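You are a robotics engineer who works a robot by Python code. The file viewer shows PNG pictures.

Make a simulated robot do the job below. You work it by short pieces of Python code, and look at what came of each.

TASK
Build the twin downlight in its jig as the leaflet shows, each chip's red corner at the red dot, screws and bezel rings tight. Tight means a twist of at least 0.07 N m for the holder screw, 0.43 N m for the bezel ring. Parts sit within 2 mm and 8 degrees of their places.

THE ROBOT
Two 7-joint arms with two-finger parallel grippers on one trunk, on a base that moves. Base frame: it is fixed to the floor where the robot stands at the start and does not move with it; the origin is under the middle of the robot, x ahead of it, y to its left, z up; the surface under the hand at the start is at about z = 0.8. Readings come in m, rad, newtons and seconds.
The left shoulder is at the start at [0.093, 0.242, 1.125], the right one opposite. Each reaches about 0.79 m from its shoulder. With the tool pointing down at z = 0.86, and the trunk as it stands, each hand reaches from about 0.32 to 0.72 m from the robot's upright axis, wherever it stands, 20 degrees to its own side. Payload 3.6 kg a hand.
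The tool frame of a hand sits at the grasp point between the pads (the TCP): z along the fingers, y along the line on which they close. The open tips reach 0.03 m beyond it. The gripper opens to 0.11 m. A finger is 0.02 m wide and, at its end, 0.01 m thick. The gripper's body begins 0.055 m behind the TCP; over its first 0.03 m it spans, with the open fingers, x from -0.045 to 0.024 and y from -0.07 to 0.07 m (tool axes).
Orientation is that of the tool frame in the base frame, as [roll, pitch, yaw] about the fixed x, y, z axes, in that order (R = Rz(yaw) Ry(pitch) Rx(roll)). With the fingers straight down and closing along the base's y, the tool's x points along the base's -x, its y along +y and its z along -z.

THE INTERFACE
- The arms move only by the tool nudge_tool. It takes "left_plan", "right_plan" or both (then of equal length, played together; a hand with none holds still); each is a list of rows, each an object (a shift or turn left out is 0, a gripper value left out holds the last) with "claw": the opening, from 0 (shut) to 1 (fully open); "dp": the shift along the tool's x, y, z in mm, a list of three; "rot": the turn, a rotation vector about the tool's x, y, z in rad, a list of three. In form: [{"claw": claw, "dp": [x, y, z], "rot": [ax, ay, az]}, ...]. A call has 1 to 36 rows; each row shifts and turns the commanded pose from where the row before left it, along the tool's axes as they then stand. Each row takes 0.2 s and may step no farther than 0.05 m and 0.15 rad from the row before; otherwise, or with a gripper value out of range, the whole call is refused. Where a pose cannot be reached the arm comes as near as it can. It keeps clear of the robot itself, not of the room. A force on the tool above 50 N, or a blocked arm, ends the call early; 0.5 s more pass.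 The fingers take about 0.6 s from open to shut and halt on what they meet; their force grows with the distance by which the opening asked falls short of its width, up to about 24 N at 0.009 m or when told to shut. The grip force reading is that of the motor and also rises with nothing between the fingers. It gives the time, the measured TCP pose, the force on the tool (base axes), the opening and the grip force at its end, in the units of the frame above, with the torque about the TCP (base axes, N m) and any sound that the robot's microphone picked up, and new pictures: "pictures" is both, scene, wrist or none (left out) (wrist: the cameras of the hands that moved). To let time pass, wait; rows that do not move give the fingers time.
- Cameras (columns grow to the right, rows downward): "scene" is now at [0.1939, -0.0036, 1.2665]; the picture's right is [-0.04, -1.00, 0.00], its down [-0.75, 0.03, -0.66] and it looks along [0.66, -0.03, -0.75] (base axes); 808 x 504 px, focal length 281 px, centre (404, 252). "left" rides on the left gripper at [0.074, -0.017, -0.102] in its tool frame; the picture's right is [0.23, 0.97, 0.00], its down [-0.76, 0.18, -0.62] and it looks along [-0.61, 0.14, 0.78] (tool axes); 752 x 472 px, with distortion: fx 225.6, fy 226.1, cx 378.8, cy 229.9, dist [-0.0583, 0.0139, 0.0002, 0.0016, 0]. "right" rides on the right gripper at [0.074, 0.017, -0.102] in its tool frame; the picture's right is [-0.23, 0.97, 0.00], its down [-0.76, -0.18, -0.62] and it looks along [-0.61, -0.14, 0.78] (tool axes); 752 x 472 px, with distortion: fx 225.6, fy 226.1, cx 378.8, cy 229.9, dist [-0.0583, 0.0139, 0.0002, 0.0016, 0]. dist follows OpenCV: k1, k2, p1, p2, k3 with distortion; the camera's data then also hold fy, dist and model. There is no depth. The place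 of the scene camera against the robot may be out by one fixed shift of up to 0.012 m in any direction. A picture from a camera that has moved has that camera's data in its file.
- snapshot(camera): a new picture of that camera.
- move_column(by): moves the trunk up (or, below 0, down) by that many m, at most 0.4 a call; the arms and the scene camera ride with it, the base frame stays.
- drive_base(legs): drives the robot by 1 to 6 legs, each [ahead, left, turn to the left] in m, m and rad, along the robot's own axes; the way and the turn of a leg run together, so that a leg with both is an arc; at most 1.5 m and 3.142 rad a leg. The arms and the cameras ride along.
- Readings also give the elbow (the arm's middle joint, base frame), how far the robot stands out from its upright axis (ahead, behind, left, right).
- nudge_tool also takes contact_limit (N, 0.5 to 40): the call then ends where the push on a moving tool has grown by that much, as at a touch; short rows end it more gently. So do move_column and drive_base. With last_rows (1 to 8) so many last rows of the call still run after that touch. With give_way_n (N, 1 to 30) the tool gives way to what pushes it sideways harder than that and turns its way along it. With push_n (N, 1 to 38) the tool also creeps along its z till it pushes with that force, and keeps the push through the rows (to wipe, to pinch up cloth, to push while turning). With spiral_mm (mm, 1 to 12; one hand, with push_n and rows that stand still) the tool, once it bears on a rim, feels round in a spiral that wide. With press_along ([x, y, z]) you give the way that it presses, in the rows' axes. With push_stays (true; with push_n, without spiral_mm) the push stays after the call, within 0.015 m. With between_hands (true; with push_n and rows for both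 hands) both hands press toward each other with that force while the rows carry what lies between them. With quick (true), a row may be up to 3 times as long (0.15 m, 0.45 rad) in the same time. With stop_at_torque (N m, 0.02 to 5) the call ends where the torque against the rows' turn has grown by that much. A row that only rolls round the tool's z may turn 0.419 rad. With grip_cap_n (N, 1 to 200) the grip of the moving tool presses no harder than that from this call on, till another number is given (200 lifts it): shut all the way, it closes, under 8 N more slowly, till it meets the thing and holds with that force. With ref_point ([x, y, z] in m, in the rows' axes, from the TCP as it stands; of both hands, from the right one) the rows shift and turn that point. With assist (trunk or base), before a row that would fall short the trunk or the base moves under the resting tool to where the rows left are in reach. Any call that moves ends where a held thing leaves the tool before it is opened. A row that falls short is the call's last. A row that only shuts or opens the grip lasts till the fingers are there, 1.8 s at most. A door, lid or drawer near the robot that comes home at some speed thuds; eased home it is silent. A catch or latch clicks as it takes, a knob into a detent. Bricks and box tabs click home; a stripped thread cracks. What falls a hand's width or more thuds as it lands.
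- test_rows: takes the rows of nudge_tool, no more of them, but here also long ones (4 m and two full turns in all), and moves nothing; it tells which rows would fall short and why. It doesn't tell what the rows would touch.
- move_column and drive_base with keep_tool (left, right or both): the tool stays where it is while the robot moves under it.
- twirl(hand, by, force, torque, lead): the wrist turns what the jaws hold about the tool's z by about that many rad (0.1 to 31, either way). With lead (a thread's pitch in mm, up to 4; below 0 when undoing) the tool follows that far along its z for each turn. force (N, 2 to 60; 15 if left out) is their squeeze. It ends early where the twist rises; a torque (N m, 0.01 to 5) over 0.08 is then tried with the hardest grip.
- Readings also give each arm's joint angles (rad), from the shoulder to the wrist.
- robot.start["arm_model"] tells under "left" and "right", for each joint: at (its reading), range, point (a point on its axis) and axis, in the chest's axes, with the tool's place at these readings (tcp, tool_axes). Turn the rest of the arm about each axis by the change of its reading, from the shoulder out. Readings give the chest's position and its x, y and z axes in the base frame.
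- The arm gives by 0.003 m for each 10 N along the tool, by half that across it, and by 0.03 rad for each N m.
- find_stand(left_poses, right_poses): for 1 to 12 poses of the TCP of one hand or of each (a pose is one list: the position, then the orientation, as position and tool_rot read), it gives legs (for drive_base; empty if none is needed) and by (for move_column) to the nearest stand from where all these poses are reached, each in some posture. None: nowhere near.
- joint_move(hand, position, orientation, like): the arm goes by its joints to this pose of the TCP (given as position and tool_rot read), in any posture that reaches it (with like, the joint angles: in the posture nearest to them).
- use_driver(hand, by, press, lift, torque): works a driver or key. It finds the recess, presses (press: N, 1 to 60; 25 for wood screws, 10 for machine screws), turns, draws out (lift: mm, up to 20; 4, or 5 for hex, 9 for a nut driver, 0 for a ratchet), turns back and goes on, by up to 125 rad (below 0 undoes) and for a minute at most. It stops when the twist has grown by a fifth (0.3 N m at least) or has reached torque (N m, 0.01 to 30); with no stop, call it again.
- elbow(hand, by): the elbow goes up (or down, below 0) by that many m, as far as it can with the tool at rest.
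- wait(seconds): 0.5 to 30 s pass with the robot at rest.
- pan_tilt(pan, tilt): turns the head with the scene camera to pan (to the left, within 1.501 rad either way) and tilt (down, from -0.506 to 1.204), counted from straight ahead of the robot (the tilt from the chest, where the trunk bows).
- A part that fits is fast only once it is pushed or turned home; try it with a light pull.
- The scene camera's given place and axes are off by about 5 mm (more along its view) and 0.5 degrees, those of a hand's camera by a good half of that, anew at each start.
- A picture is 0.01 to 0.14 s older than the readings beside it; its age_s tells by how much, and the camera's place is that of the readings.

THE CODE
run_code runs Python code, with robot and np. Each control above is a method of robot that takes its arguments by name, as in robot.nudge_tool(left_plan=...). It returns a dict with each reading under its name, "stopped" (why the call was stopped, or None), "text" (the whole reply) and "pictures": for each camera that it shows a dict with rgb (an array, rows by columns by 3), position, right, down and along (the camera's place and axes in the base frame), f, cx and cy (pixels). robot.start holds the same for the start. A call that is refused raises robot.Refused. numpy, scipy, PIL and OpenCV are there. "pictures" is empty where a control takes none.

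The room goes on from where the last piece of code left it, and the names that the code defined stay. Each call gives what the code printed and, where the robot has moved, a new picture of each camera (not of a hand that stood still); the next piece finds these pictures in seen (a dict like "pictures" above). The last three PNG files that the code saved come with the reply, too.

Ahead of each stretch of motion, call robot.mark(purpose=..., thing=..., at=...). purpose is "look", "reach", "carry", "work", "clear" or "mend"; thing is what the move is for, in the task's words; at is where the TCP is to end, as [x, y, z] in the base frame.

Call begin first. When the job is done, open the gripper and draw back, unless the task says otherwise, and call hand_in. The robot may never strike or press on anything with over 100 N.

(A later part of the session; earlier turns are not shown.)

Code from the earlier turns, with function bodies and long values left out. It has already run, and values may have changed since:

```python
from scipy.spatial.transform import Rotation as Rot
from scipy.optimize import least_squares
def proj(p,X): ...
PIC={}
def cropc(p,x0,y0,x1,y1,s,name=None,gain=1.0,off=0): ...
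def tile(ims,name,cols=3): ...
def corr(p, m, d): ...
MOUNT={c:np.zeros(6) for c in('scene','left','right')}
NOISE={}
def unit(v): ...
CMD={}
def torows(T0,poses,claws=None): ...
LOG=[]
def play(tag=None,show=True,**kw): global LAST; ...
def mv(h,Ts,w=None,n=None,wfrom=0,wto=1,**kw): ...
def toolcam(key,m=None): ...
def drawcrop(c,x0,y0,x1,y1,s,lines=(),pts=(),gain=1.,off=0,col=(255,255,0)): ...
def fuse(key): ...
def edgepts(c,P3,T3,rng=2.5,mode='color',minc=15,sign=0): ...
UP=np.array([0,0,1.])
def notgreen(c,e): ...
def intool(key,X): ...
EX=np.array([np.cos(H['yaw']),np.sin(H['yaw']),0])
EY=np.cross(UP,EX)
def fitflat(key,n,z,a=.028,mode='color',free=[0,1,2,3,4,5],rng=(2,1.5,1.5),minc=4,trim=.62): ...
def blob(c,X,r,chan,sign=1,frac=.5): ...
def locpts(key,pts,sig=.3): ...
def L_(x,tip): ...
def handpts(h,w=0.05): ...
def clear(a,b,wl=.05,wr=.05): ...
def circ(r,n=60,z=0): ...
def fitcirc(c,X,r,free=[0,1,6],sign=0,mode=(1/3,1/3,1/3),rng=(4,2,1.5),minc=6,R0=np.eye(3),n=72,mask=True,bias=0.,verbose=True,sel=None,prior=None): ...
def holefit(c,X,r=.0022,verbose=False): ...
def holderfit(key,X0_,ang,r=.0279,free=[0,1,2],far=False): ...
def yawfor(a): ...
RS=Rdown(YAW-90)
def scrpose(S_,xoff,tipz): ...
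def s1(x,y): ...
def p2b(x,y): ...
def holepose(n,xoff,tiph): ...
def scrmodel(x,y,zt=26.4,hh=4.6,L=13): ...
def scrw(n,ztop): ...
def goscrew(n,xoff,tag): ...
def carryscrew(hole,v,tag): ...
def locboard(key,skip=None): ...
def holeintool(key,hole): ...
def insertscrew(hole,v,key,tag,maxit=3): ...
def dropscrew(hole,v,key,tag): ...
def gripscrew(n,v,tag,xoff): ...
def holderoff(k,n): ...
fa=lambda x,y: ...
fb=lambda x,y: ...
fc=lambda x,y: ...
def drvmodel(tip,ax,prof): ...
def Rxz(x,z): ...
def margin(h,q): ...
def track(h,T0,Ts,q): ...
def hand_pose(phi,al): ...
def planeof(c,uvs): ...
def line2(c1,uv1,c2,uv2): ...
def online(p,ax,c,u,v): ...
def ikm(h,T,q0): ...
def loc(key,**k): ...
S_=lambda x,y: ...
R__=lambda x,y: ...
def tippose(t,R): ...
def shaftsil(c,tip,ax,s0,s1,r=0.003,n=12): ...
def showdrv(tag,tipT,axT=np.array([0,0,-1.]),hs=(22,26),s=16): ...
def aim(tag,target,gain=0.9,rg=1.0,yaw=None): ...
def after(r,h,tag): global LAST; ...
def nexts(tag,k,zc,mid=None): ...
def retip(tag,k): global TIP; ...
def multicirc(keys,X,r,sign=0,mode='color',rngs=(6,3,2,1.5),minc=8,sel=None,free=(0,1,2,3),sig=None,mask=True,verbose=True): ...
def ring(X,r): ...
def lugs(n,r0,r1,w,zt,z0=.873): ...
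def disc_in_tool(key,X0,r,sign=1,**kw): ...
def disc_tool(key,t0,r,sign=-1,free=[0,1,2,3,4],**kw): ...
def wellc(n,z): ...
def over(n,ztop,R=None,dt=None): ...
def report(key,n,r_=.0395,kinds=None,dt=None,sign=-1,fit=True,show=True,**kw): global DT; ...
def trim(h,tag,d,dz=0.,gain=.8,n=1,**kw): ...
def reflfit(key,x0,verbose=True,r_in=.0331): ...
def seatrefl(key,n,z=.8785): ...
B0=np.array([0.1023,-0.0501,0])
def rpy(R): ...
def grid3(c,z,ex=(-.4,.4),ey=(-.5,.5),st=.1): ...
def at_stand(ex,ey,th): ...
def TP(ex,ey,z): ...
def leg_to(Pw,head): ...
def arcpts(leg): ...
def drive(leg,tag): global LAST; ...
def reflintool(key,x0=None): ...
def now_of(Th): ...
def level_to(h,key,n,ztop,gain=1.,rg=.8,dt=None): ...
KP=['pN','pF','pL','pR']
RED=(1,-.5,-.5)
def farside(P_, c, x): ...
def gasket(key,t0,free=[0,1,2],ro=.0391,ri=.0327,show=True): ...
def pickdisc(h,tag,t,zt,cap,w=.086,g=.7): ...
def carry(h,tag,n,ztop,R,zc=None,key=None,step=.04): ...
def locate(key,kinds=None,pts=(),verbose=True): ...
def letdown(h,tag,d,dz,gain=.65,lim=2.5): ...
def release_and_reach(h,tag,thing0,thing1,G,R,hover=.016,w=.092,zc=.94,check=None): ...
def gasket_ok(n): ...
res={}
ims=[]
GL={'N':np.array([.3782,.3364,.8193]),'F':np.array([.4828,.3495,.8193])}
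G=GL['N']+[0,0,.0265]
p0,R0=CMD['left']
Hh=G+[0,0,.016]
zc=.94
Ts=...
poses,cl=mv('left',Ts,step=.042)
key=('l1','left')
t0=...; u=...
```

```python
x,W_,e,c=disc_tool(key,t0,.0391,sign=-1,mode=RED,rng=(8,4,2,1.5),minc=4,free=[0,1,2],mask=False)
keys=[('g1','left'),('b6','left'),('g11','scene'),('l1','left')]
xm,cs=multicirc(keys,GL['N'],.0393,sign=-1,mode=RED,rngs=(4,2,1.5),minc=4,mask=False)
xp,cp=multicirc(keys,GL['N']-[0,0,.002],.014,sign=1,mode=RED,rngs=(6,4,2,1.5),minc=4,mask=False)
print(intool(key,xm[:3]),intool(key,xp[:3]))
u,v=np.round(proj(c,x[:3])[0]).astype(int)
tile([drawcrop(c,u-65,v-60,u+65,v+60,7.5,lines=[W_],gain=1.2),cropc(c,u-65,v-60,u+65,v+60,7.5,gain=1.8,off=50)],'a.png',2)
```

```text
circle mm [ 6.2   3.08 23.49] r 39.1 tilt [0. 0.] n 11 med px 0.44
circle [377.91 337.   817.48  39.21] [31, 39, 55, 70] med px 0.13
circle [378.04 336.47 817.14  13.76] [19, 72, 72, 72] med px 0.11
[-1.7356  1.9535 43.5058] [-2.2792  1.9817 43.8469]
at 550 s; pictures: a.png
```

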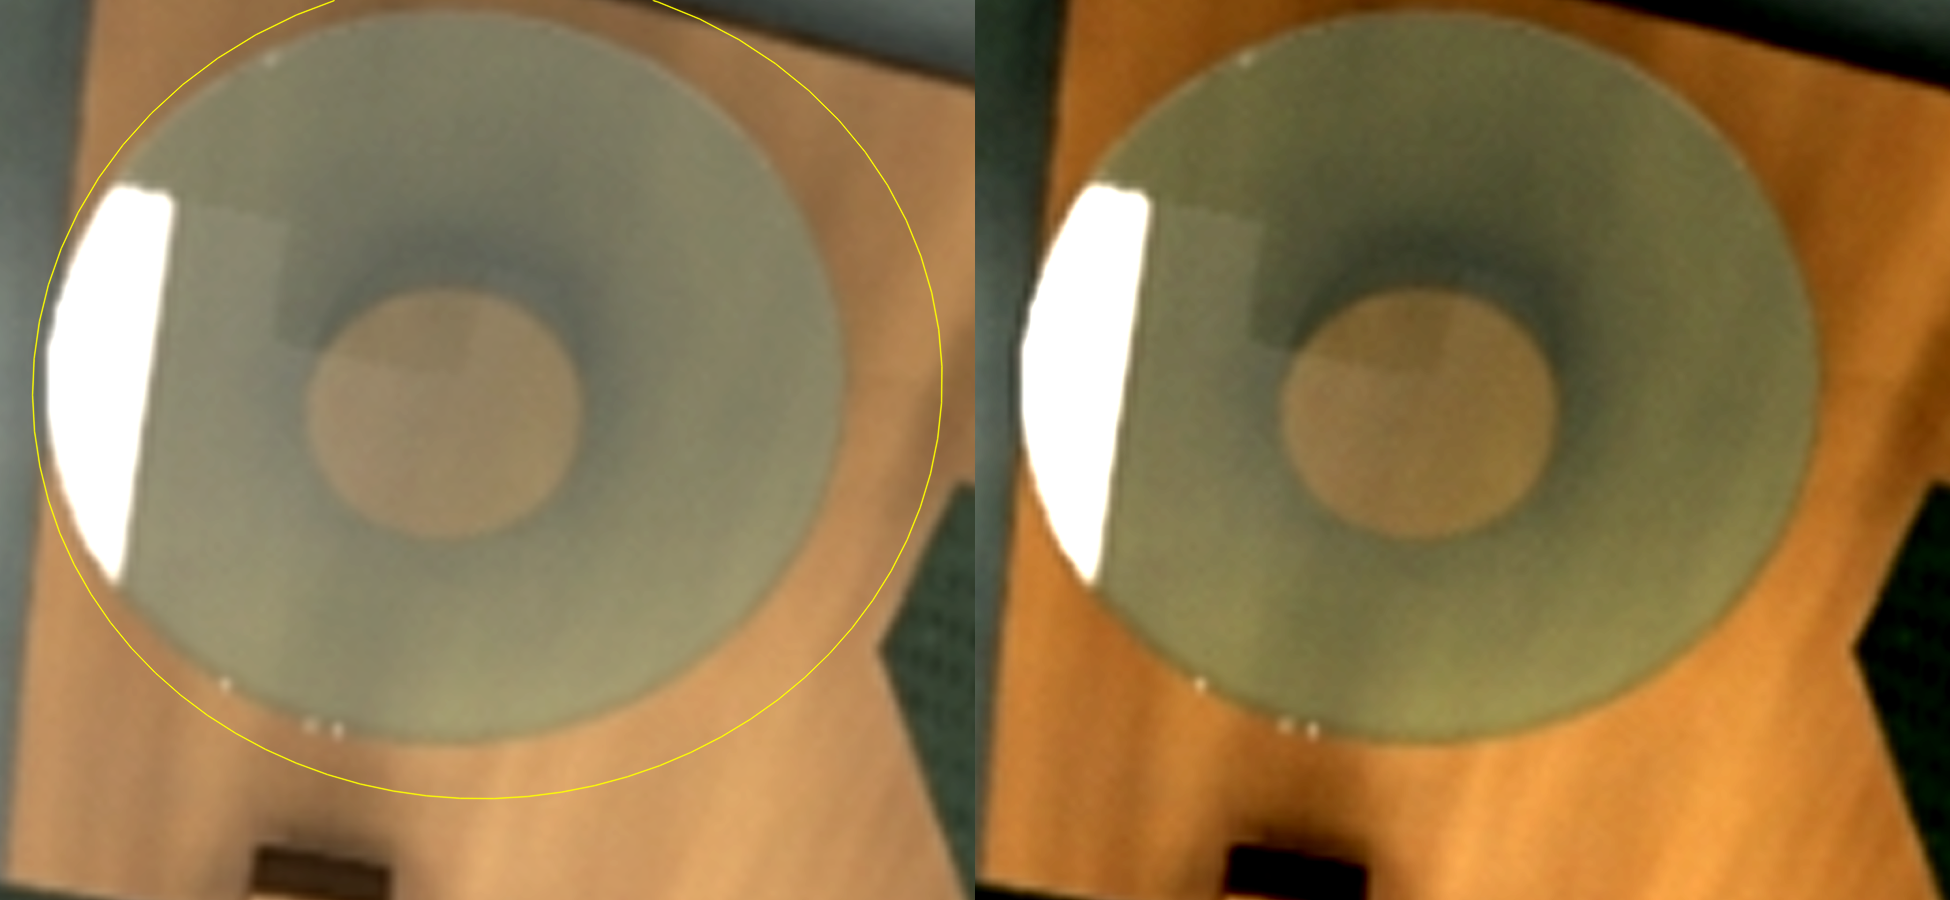

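```python
x,W_,e,c=disc_tool(key,t0,.0391,sign=1,mode=RED,rng=(8,4,2,1.5),minc=4,free=[0,1,2],mask=False)
def silh(keys,X,r,th,sign=-1,mode=RED,rngs=(3,2,1.5),minc=4,free=(0,1,2,3,4),mask=False):
    """outline of a short upright cylinder; X is the centre of its top"""
    P_,T_=circ(1.,72);x=np.r_[X,r,th];free=list(free);D=np.zeros((len(keys),6))
    for k in keys: fuse(k)
    sg=np.array([[.0002]*3+[.0005]*3 if k in NOISE else [.0009]*3+[.002,.002,.004] for k in keys])
    C=lambda i,d:corr(PIC[keys[i]],MOUNT[keys[i][1]],NOISE.get(keys[i],np.zeros(6))+d)
    def pts(z,c):
        far=farside(P_,c,z);return z[:3]+P_*z[3]-np.outer(~far,UP)*z[4]
    for g in rngs:
        E=[]
        for i,k in enumerate(keys):
            c=C(i,D[i]);e,nn,ok,b=edgepts(c,pts(x,c),T_,rng=g,mode=mode,minc=minc,sign=sign)
            if mask and k[1]!='scene': ok&=notgreen(c,e)
            E.append((e,nn,ok,c))
        def f(y):
            z=x.copy();z[free]=y[:len(free)];d=y[len(free):].reshape(-1,6)
            return np.concatenate([((proj(C(i,d[i]),pts(z,c))-e)*nn).sum(1)[ok]/.3 for i,(e,nn,ok,c) in enumerate(E)]+[(d/sg).ravel()])
        s=least_squares(f,np.r_[x[free],D.ravel()],x_scale=1e-3,loss='soft_l1');x[free]=s.x[:len(free)];D=s.x[len(free):].reshape(-1,6)
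    print('cyl',np.round(x*1e3,2),[int(o[2].sum()) for o in E],'med px',round(np.median(np.abs(s.fun[:-D.size]))*.3,3))
    return x
xs=silh(keys,xm[:3]+[0,0,.001],.039,.002)
for th in (.001,.002,.003): silh(keys,xm[:3]+[0,0,.001],.039,th,free=(0,1,2,3))
print(intool(key,xs[:3]))
```

```text
circle mm [-1.82  1.22 41.64] r 39.1 tilt [0. 0.] n 64 med px 0.13
cyl [378.16 336.63 820.33  38.65   3.16] [31, 39, 54, 69] med px 0.079
cyl [377.99 336.81 818.61  39.01   1.  ] [31, 39, 55, 70] med px 0.104
cyl [378.07 336.66 819.58  38.83   2.  ] [31, 39, 55, 69] med px 0.084
cyl [378.15 336.64 820.23  38.68   3.  ] [31, 39, 54, 69] med px 0.079
[-2.1433  2.1576 40.6528]
at 550 s; pictures: none, as the robot has not moved
```

```python
robot.mark(purpose='reach',thing='glass 1',at=[.378,.3366,.846])
r=pickdisc('left','l2',np.array([-2.1,1.7,40.6]),25.8,12)
def silh_tool(key,t0,r=.0388,th=.003,free=[0,1,2],sign=1,mode=RED,rngs=(4,2,1.5),minc=4,mask=None,verbose=True):
    """outline of a short cylinder in the tool frame; t0: centre of its top, mm"""
    c=toolcam(key);P_,T_=circ(r,96);x=np.r_[np.array(t0)*1e-3,0,0,0.]
    v=c['position'][:2]-x[:2];near=(P_[:,:2]@v)>r*r;P_=P_+np.outer(near,[0,0,th])
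    def W(x):
        R=Rot.from_rotvec(x[3:6]).as_matrix();return x[:3]+P_@R.T,T_@R.T
    for g in rngs:
        e,nn,ok,b=edgepts(c,*W(x),rng=g,mode=mode,minc=minc,sign=sign)
        if mask is not None: ok&=mask(P_)
        def f(y):
            z=x.copy();z[free]=y;return ((proj(c,W(z)[0])-e)*nn).sum(1)[ok]/0.2
        s=least_squares(f,x[free],x_scale=1e-3,loss='cauchy');x[free]=s.x
    if verbose: print('cyl in tool mm',np.round(x[:3]*1e3,2),'tilt',np.round(np.degrees(x[3:5]),2),'n',ok.sum(),'med px',round(np.median(np.abs(s.fun))*.2,2))
    return x,W(x)[0],c
nofing=lambda P_:np.abs(P_[:,0])>.012
silh_tool(('l1','left'),[-2.1,1.7,40.6])
x,W_,c=silh_tool(('l2','left'),[0,0,25.8],mask=nofing)
silh_tool(('l2','left'),x[:3]*1e3,mask=nofing,free=[0,1,2,3,4])
u,v=np.round(proj(c,x[:3])[0]).astype(int)
tile([drawcrop(c,u-95,v-85,u+95,v+85,5.2,lines=[W_],gain=1.2),cropc(c,u-95,v-85,u+95,v+85,5.2,gain=1.2)],'a.png',2)
```

```text
t 551.6 stopped: None
left pos [0.3792 0.3356 0.8457] err mm [-0.5  0.4 -1.3] rot err [ 0.0019 -0.0043  0.0047] F [-0.1, -0.3, 0.1] T [0.0, -0.01, 0.01] w 0.0771 g 10.8 q [1.337, 1.347, -1.456, 2.349, 1.792, -1.698, -0.054]
  > left joints allow a turn about the tool's z of: [2.967, -2.967]
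cyl in tool mm [-2.01  1.54 41.62] tilt [0. 0.] n 92 med px 0.08
cyl in tool mm [ 1.   -0.18 26.04] tilt [0. 0.] n 77 med px 0.1
cyl in tool mm [ 0.99 -0.13 26.08] tilt [ 0.26 -0.08] n 77 med px 0.08
at 552 s; pictures: scene, left, a.png
```

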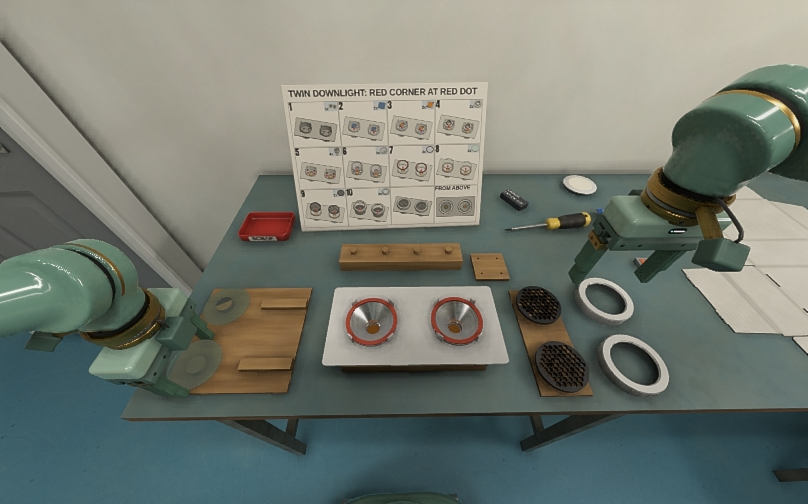

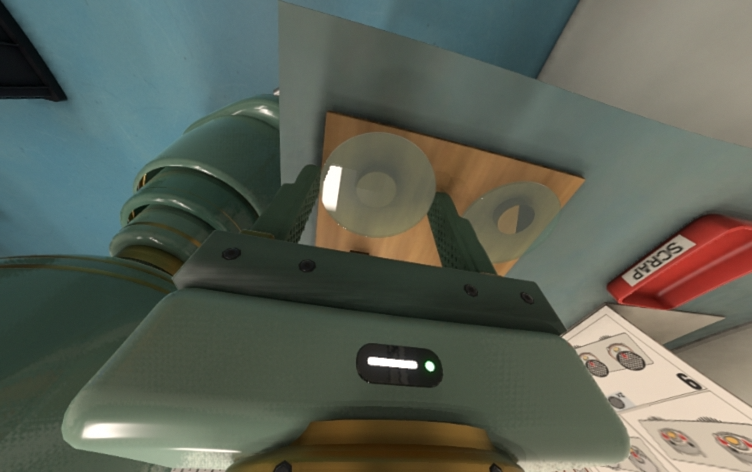

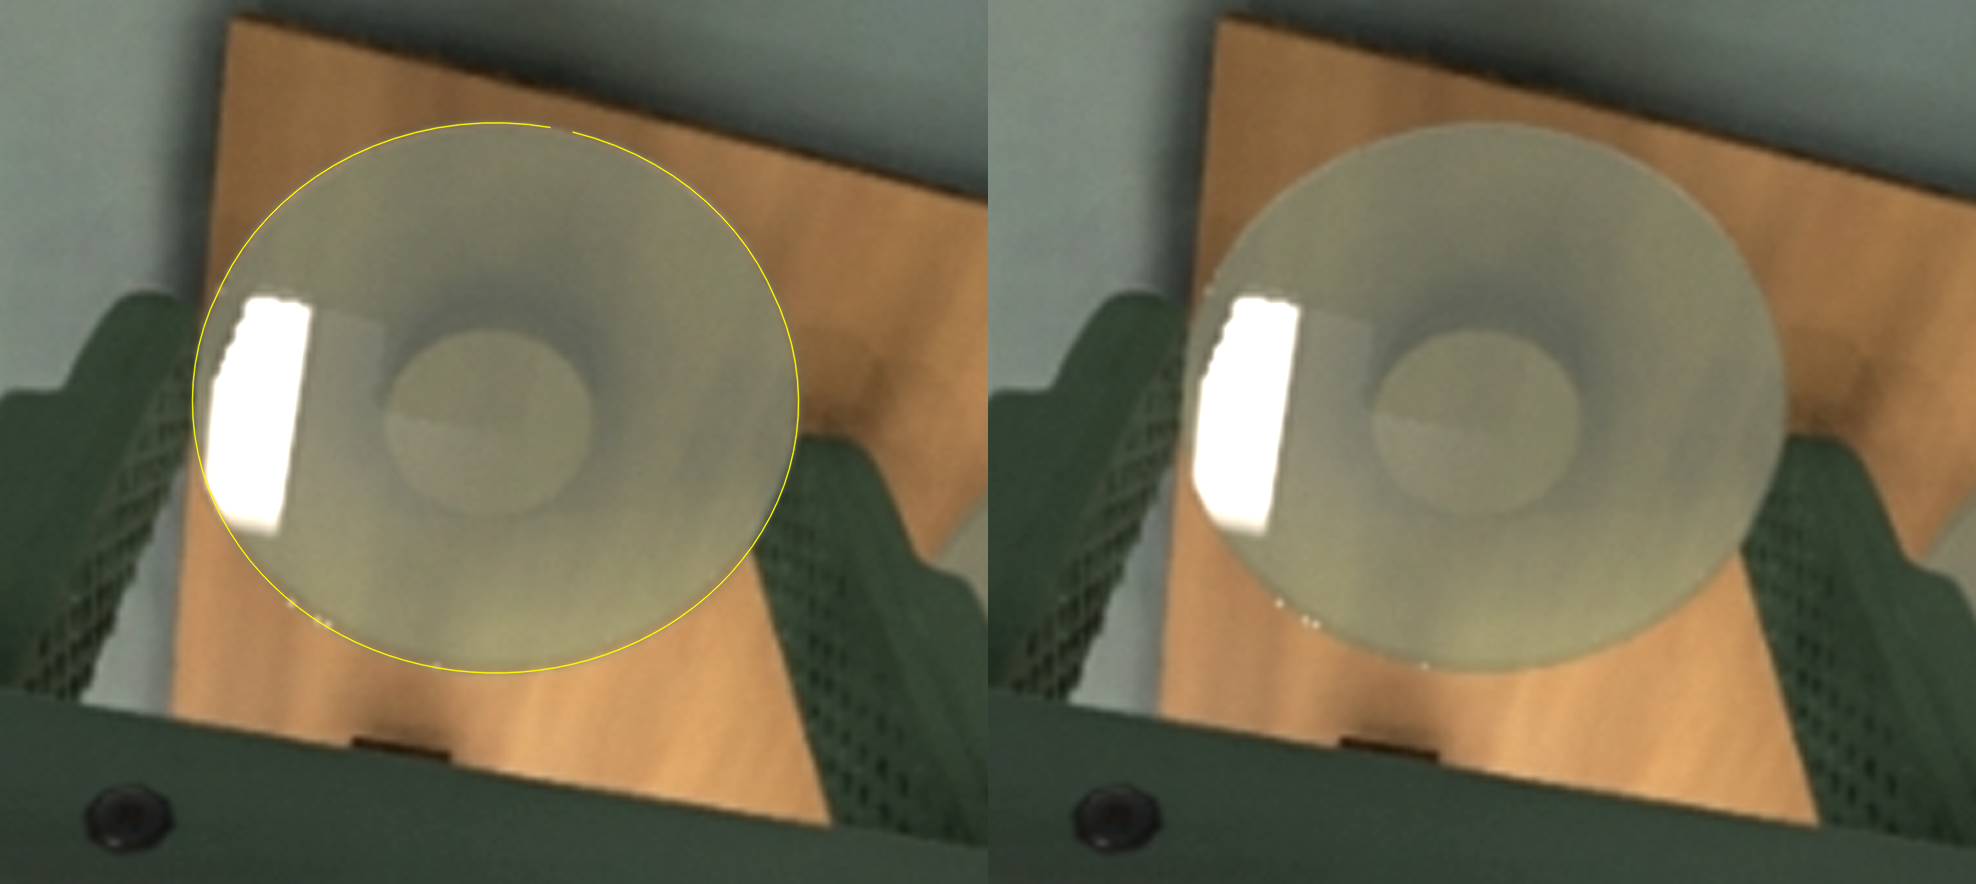

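```python
DT=x[:3].copy()
for tag,C,r_ in LOG[-22:]:
    if tag and (tag,'left') in PIC:
        p=C['left'][0]
        if p[2]>.89 and abs(p[1])<.1:
            try:
                pl,Rl=locate((tag,'left'),kinds=KP)
                print('   ',tag,np.round(p,4),'true-cmd (EX,EY,UP)',np.round((pl-p)@np.c_[EX,EY,UP]*1e3,2))
            except Exception as e: print(tag,e)
```

```text
locate ('g3', 'left') [-0.96 -0.46 -0.33 -0.69  0.36  0.25] {'pN': 8, 'pF': 10, 'pL': 12} med px 0.08
    g3 [0.4722 0.068  0.9238] true-cmd (EX,EY,UP) [-1.11  0.14 -1.67]
locate ('g4', 'left') [ 0.16 -1.47  0.02 -0.78 -0.24 -0.23] {'pN': 8, 'pF': 9, 'pL': 12} med px 0.04
    g4 [0.4729 0.0693 0.9204] true-cmd (EX,EY,UP) [-0.19 -0.12 -1.73]
locate ('g5', 'left') [ 0.94 -0.99  0.26 -1.07 -0.59  1.07] {'pN': 7, 'pF': 8, 'pL': 12} med px 0.09
    g5 [0.4723 0.0695 0.9098] true-cmd (EX,EY,UP) [-0.78  0.53 -1.48]
locate ('g6o', 'left') [ 0.91 -1.07  0.27 -0.65 -0.53  0.88] {'pN': 7, 'pF': 9, 'pL': 12} med px 0.07
    g6o [0.471  0.0714 0.9075] true-cmd (EX,EY,UP) [ 0.5  -1.62  0.77]
locate ('g8', 'left') [ 0.25 -0.07 -0.61 -0.25 -0.36  2.54] {'pN': 10, 'pF': 12, 'pR': 11} med px 0.05
    g8 [ 0.4971 -0.0566  0.9158] true-cmd (EX,EY,UP) [ 1.66 -1.95  1.94]
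locate ('g9', 'left') [ 0.23 -0.54  0.34 -0.47 -0.29  1.55] {'pN': 10, 'pF': 12, 'pR': 11} med px 0.08
    g9 [ 0.4955 -0.0569  0.9161] true-cmd (EX,EY,UP) [ 3.36 -1.37  2.24]
locate ('g10', 'left') [ 0.8   0.13 -1.04 -0.28 -0.32  1.49] {'pN': 9, 'pF': 13, 'pR': 11} med px 0.09
    g10 [ 0.4945 -0.0573  0.9153] true-cmd (EX,EY,UP) [ 2.66 -0.84  2.86]
locate ('g11', 'left') [ 1.02  0.23 -0.51  0.38 -0.55  1.45] {'pN': 9, 'pF': 12, 'pR': 10} med px 0.07
    g11 [ 0.4944 -0.0579  0.9054] true-cmd (EX,EY,UP) [ 3.   -0.74  3.53]
locate ('l1o', 'left') [0.18 0.5  0.01 0.4  0.26 2.06] {'pN': 8, 'pF': 13, 'pR': 11} med px 0.05
    l1o [ 0.497  -0.0588  0.9088] true-cmd (EX,EY,UP) [ 0.33  1.77 -0.38]
at 552 s; pictures: none, as the robot has not moved
```

```python
def carry2(h,tag,n,ztop,R,off,zc=None,step=.04):
    p0,R0=CMD[h];Tf=wellc(n,ztop)-R@DT-np.c_[EX,EY,UP]@np.array(off)*1e-3;zc=zc or Tf[2]+.016
    robot.mark(purpose='carry',thing=THING,at=[float(a) for a in Tf-[0,0,.009]])
    d=(Tf-p0)*[1,1,0];u=unit(d)
    Ts=[(p0+[0,0,.022],R0),(np.r_[(p0+u*.03)[:2],zc-.018],R),(np.r_[(p0+u*.075)[:2],zc],R),(np.r_[(Tf-u*.025)[:2],zc-.002],R),(Tf+[0,0,.004]-u*.002,R),(Tf,R)]
    poses,_=mv(h,Ts,step=step);print(np.round([(p-B0)@np.c_[EX,EY,UP] for p,R in poses],3).tolist())
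    return play(tag,**{h:(poses,None)})
THING='glass 1'
r=carry2('left','l3','R',.8945,RS,(1.7,-1.6,2.0))
X,d=report(('l3','left'),'R',r_=.0389,fit=False,kinds=KP)
```

```text
[[0.347, 0.324, 0.872], [0.349, 0.305, 0.907], [0.351, 0.275, 0.928], [0.355, 0.237, 0.935], [0.358, 0.2, 0.935], [0.362, 0.162, 0.934], [0.365, 0.123, 0.934], [0.369, 0.084, 0.934], [0.373, 0.045, 0.934], [0.376, 0.006, 0.933], [0.379, -0.031, 0.933], [0.383, -0.068, 0.93], [0.384, -0.082, 0.919]]
t 554.7 stopped: None
left pos [ 0.4947 -0.0542  0.9182] err mm [-0.5  2.1 -0.3] rot err [ 0.0029 -0.0041  0.0047] F [-0.1, 0.1, 0.3] T [0.01, 0.0, 0.02] w 0.0771 g 10.8 q [1.693, -0.058, -1.557, 1.681, 2.124, -1.953, 0.784]
  > left joints allow a turn about the tool's z of: [4.189, -3.142]
locate ('l3', 'left') [ 0.31 -1.05 -0.11 -0.25 -0.24 -0.19] {'pN': 10, 'pF': 13, 'pR': 12} med px 0.05
disc top z 892.34 off EX,EY -2.18 2.69 normal EX,EY deg [-0.33 -0.11] tool tilt [-0.33 -0.11]
at 555 s; pictures: scene, left, a.png
```

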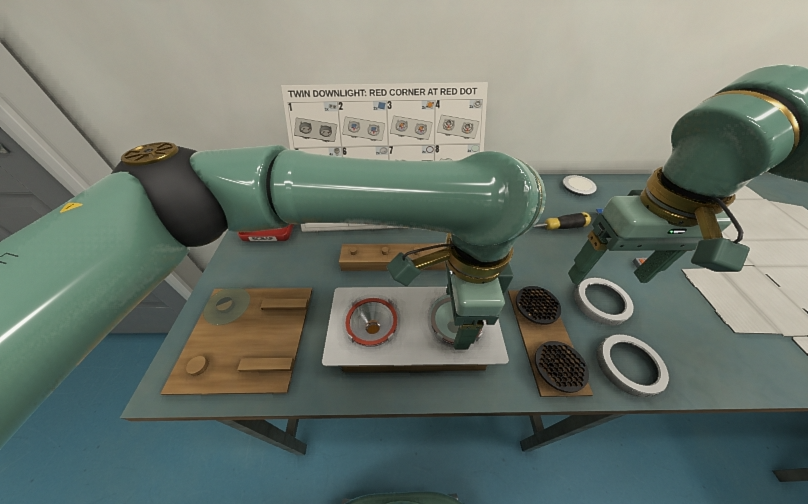

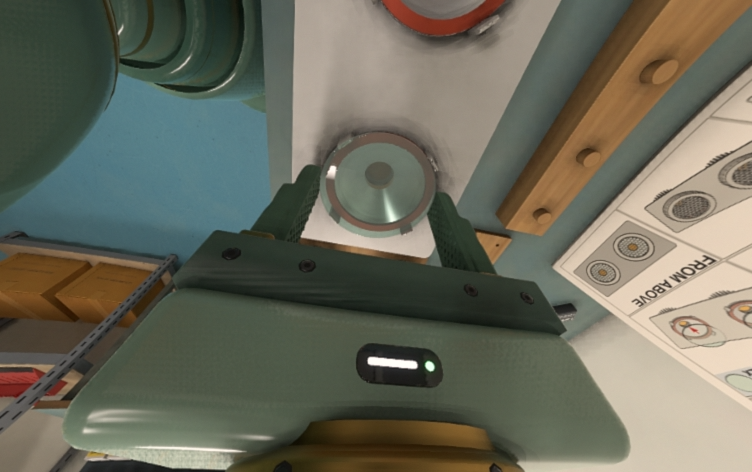

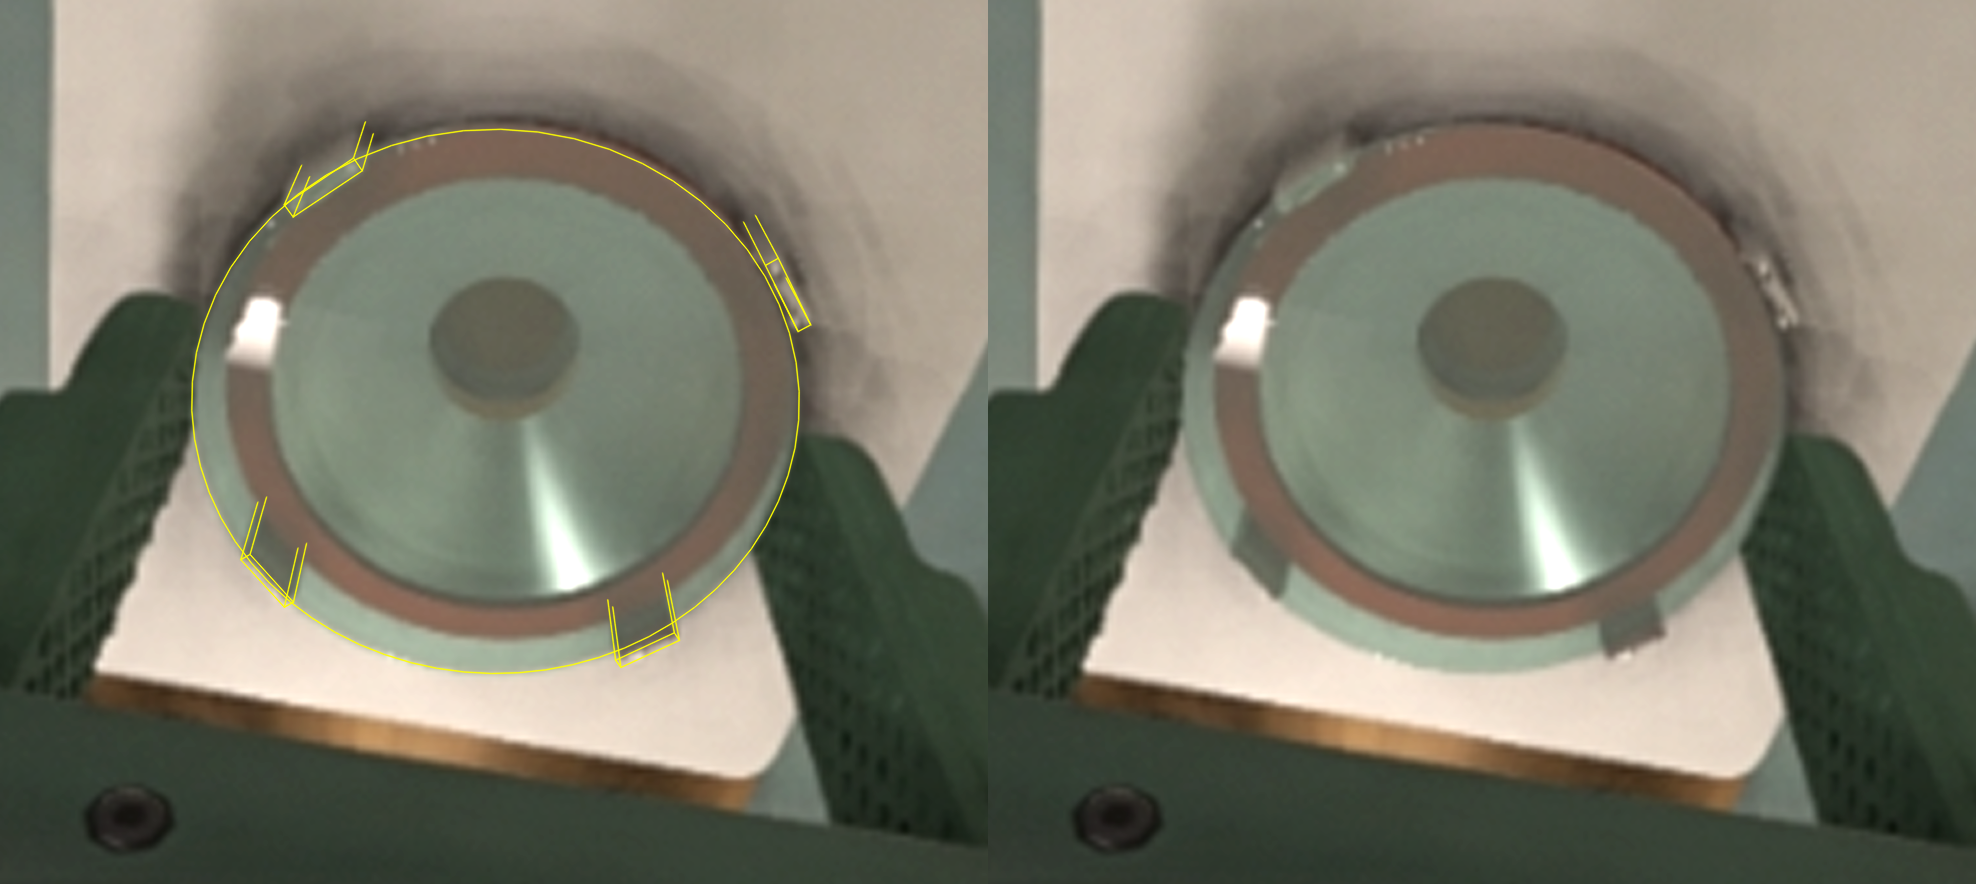

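```python
r=trim('left','l4',d,dz=.0,gain=.9)
X,d=report(('l4','left'),'R',r_=.0389,fit=False,kinds=KP)
```

```text
t 555.3 stopped: None
left pos [ 0.498  -0.0568  0.9172] err mm [ 0.4  1.5 -1.3] rot err [ 0.0019 -0.0043  0.0047] F [-0.2, 0.5, -0.6] T [-0.03, -0.01, -0.02] w 0.0771 g 10.8 q [1.691, -0.063, -1.555, 1.667, 2.121, -1.953, 0.775]
  > left joints allow a turn about the tool's z of: [4.189, -3.142]
locate ('l4', 'left') [-0.09 -0.5  -0.1  -1.18 -0.08 -0.81] {'pN': 9, 'pF': 13, 'pR': 11} med px 0.07
disc top z 891.49 off EX,EY -0.08 0.33 normal EX,EY deg [-0.28  0.04] tool tilt [-0.28  0.04]
at 555 s; pictures: scene, a.png
```

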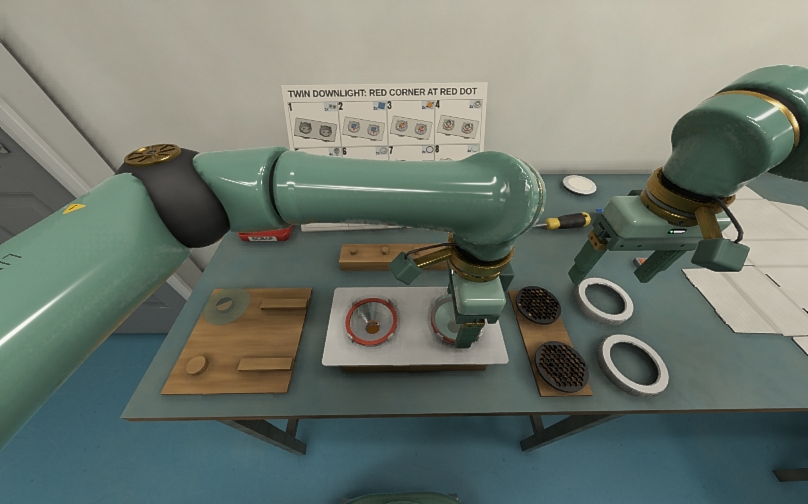

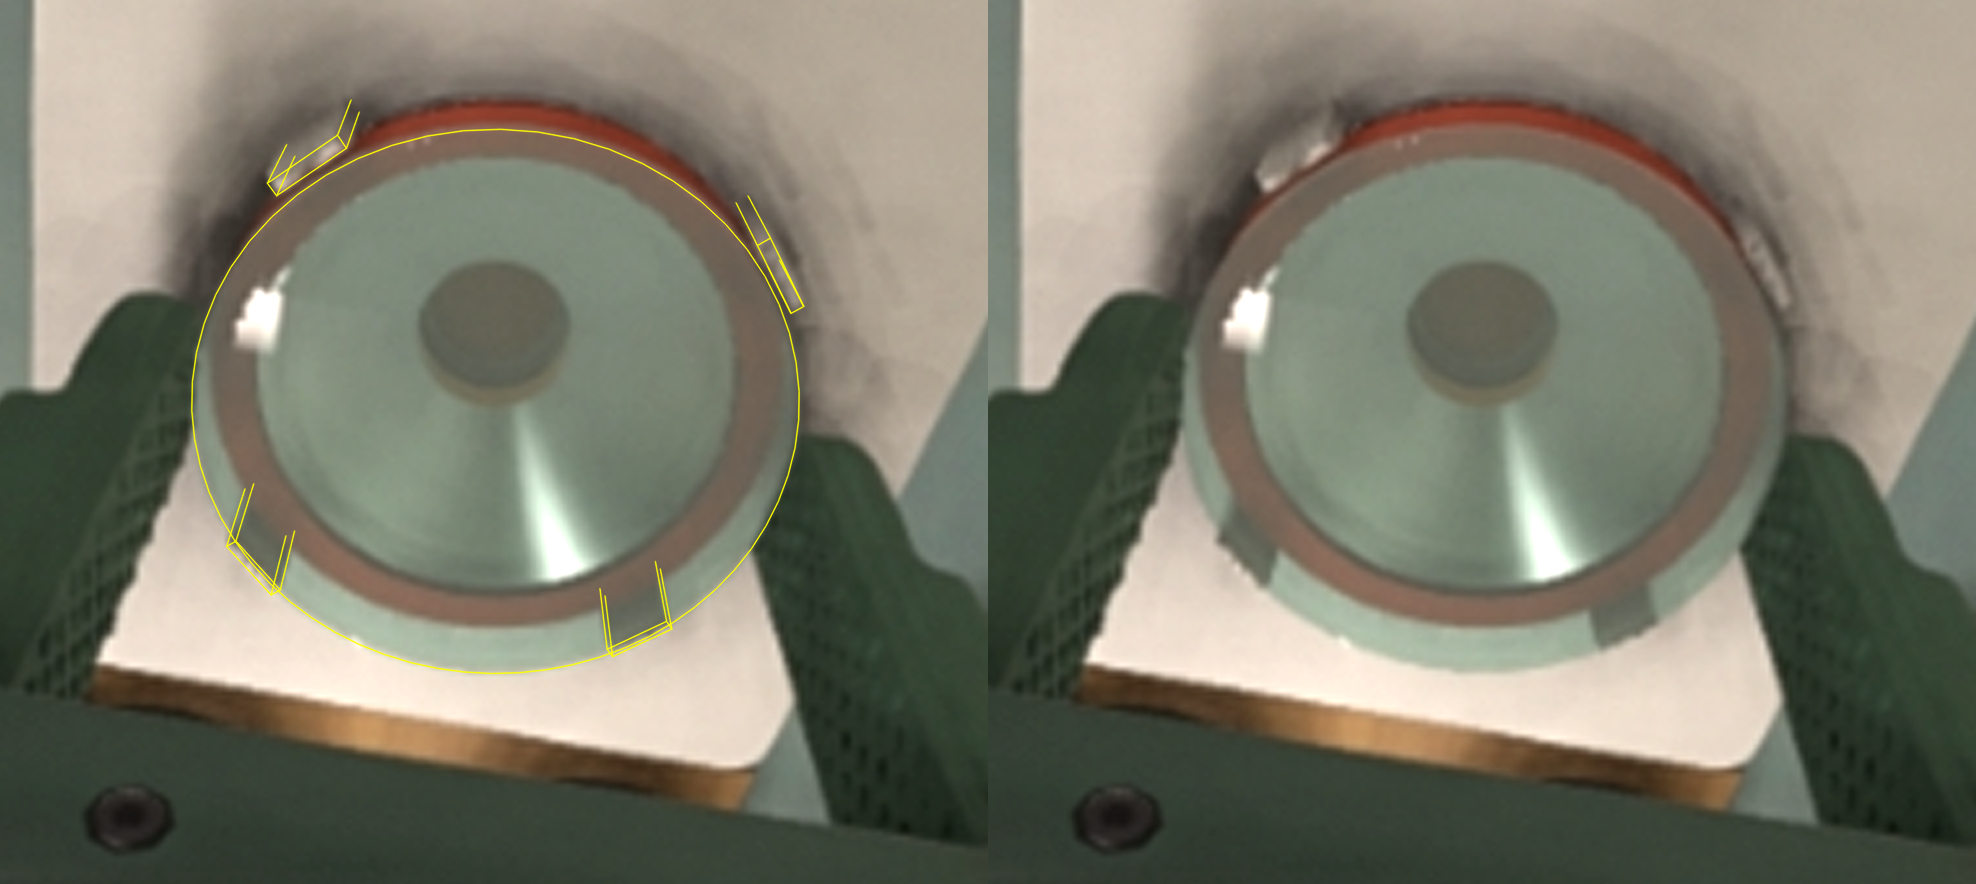

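```python
r=letdown('left','l5',d,X[2]-.8836)
X,d=report(('l5','left'),'R',r_=.0389,fit=False,kinds=KP)
x,W_,c=silh_tool(('l5','left'),DT*1e3,mask=nofing,free=[0,1,2,3,4])
```

```text
t 556.9 stopped: stopped in row 4 (left hand): the force on the tool changed by as much as was asked; the commanded pose now lies on the row's line, as far along as the tool got
left pos [ 0.4971 -0.0584  0.9102] err mm [-0.6  0.1 -0.5] rot err [ 0.0029 -0.0041  0.0047] F [-1.2, 0.2, 0.0] T [0.02, 0.04, 0.02] w 0.0771 g 10.8 q [1.676, -0.065, -1.564, 1.66, 2.101, -1.946, 0.766]
  > left joints allow a turn about the tool's z of: [4.189, -2.967]
  > stopped in row 4 (left hand): the force on the tool changed by as much as was asked; the commanded pose now lies on the row's line, as far along as the tool got
!! CMD resynced
locate ('l5', 'left') [ 0.87  0.4   0.03  0.63 -0.59 -0.35] {'pN': 9, 'pF': 12, 'pR': 11} med px 0.06
disc top z 884.61 off EX,EY 0.66 -0.05 normal EX,EY deg [-0.29 -0.08] tool tilt [-0.29 -0.08]
cyl in tool mm [ 0.43 -0.01 26.54] tilt [0.49 0.37] n 47 med px 0.14
at 557 s; pictures: scene, left, a.png
```

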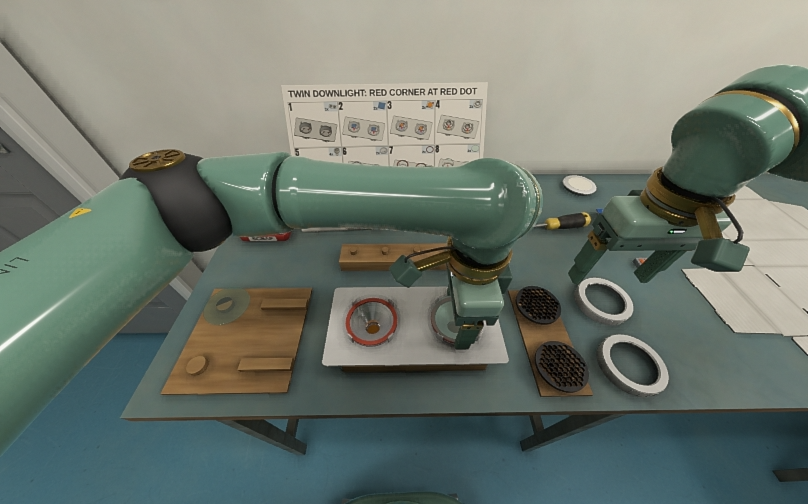

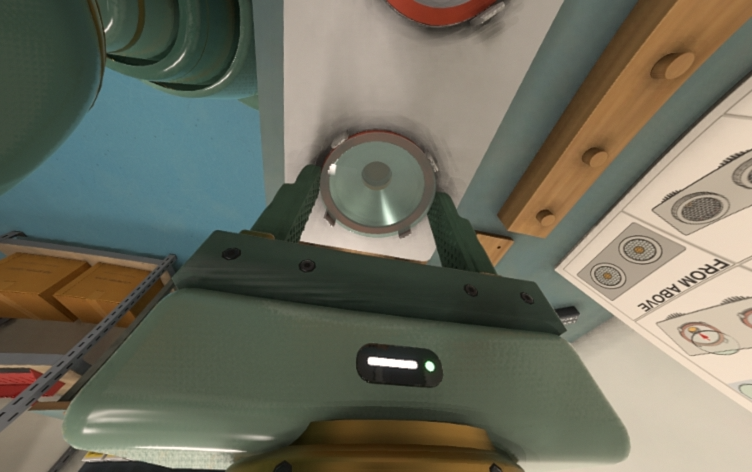

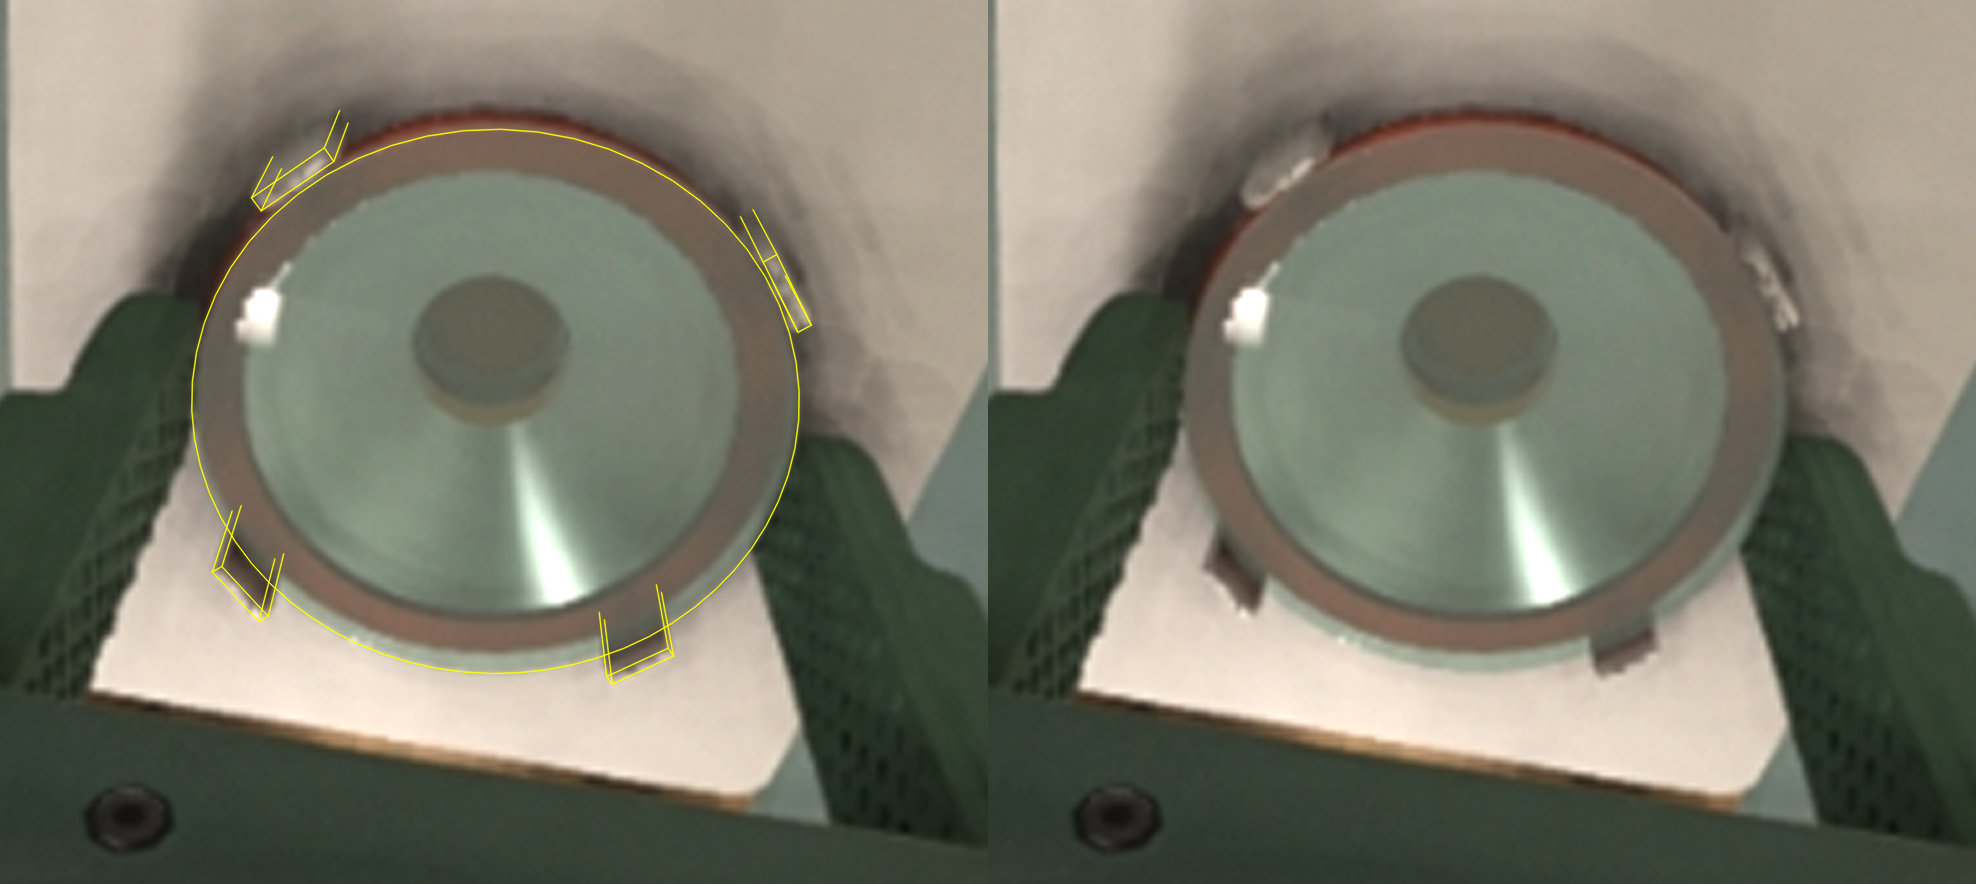

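```python
def glass_ok(n):
    def f(key):
        p,R=locate(key,kinds=KP);x,W_,c=silh_tool(key,intool(key,wellc(n,.8833)),free=[0,1,2,3,4],rngs=(2.5,2,1.5))
        X=p+R@x[:3];d=X-wellc(n,0);nz=-R@Rot.from_rotvec(x[3:6]).as_matrix()[:,2]
        print('seated: off',np.round(d@np.c_[EX,EY,UP]*1e3,2),'tilt',np.round(np.degrees([nz@EX,nz@EY]),2))
        u,v=np.round(proj(c,x[:3])[0]).astype(int)
        tile([drawcrop(c,u-95,v-85,u+95,v+85,5.2,lines=[W_],gain=1.2),cropc(c,u-95,v-85,u+95,v+85,5.2,gain=1.2)],'b.png',2)
        return X[2]<.8850 and np.hypot(nz@EX,nz@EY)<.035
    return f
xs=silh([('g1','left'),('g6','left'),('b6','left'),('g11','scene'),('l1','left'),('l2','left')],GL['F']+[0,0,.001],.0387,.003,free=(0,1,2,3),mask=False)
GL['F']=np.array([xs[0],xs[1],.8201]);G=GL['F']+[0,0,.026]
r=release_and_reach('left','l6','glass 1','glass 2',G,RS,check=glass_ok('R'))
key=('l6','left')
if key in PIC:
    t0=intool(key,GL['F']);print(t0)
    x,W_,c=silh_tool(key,t0,rngs=(6,4,2,1.5));silh_tool(key,x[:3]*1e3,free=[0,1,2,3,4])
    u,v=np.round(proj(c,x[:3])[0]).astype(int)
    tile([drawcrop(c,u-95,v-85,u+95,v+85,5.2,lines=[W_],gain=1.2),cropc(c,u-95,v-85,u+95,v+85,5.2,gain=1.2)],'a.png',2)
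```

```text
cyl [482.71 349.77 820.26  38.64   3.  ] [33, 34, 67, 47, 28, 34] med px 0.083
locate ('l6o', 'left') [ 0.17  0.15 -0.45 -0.01 -0.38 -1.46] {'pN': 9, 'pF': 12, 'pR': 12} med px 0.06
cyl in tool mm [-3.89  0.58 28.56] tilt [2.39 4.81] n 38 med px 0.07
seated: off [  2.2   -5.06 881.66] tilt [ 2.2  -4.87]
CHECK FAILED
at 558 s; pictures: scene, left, b.png
```

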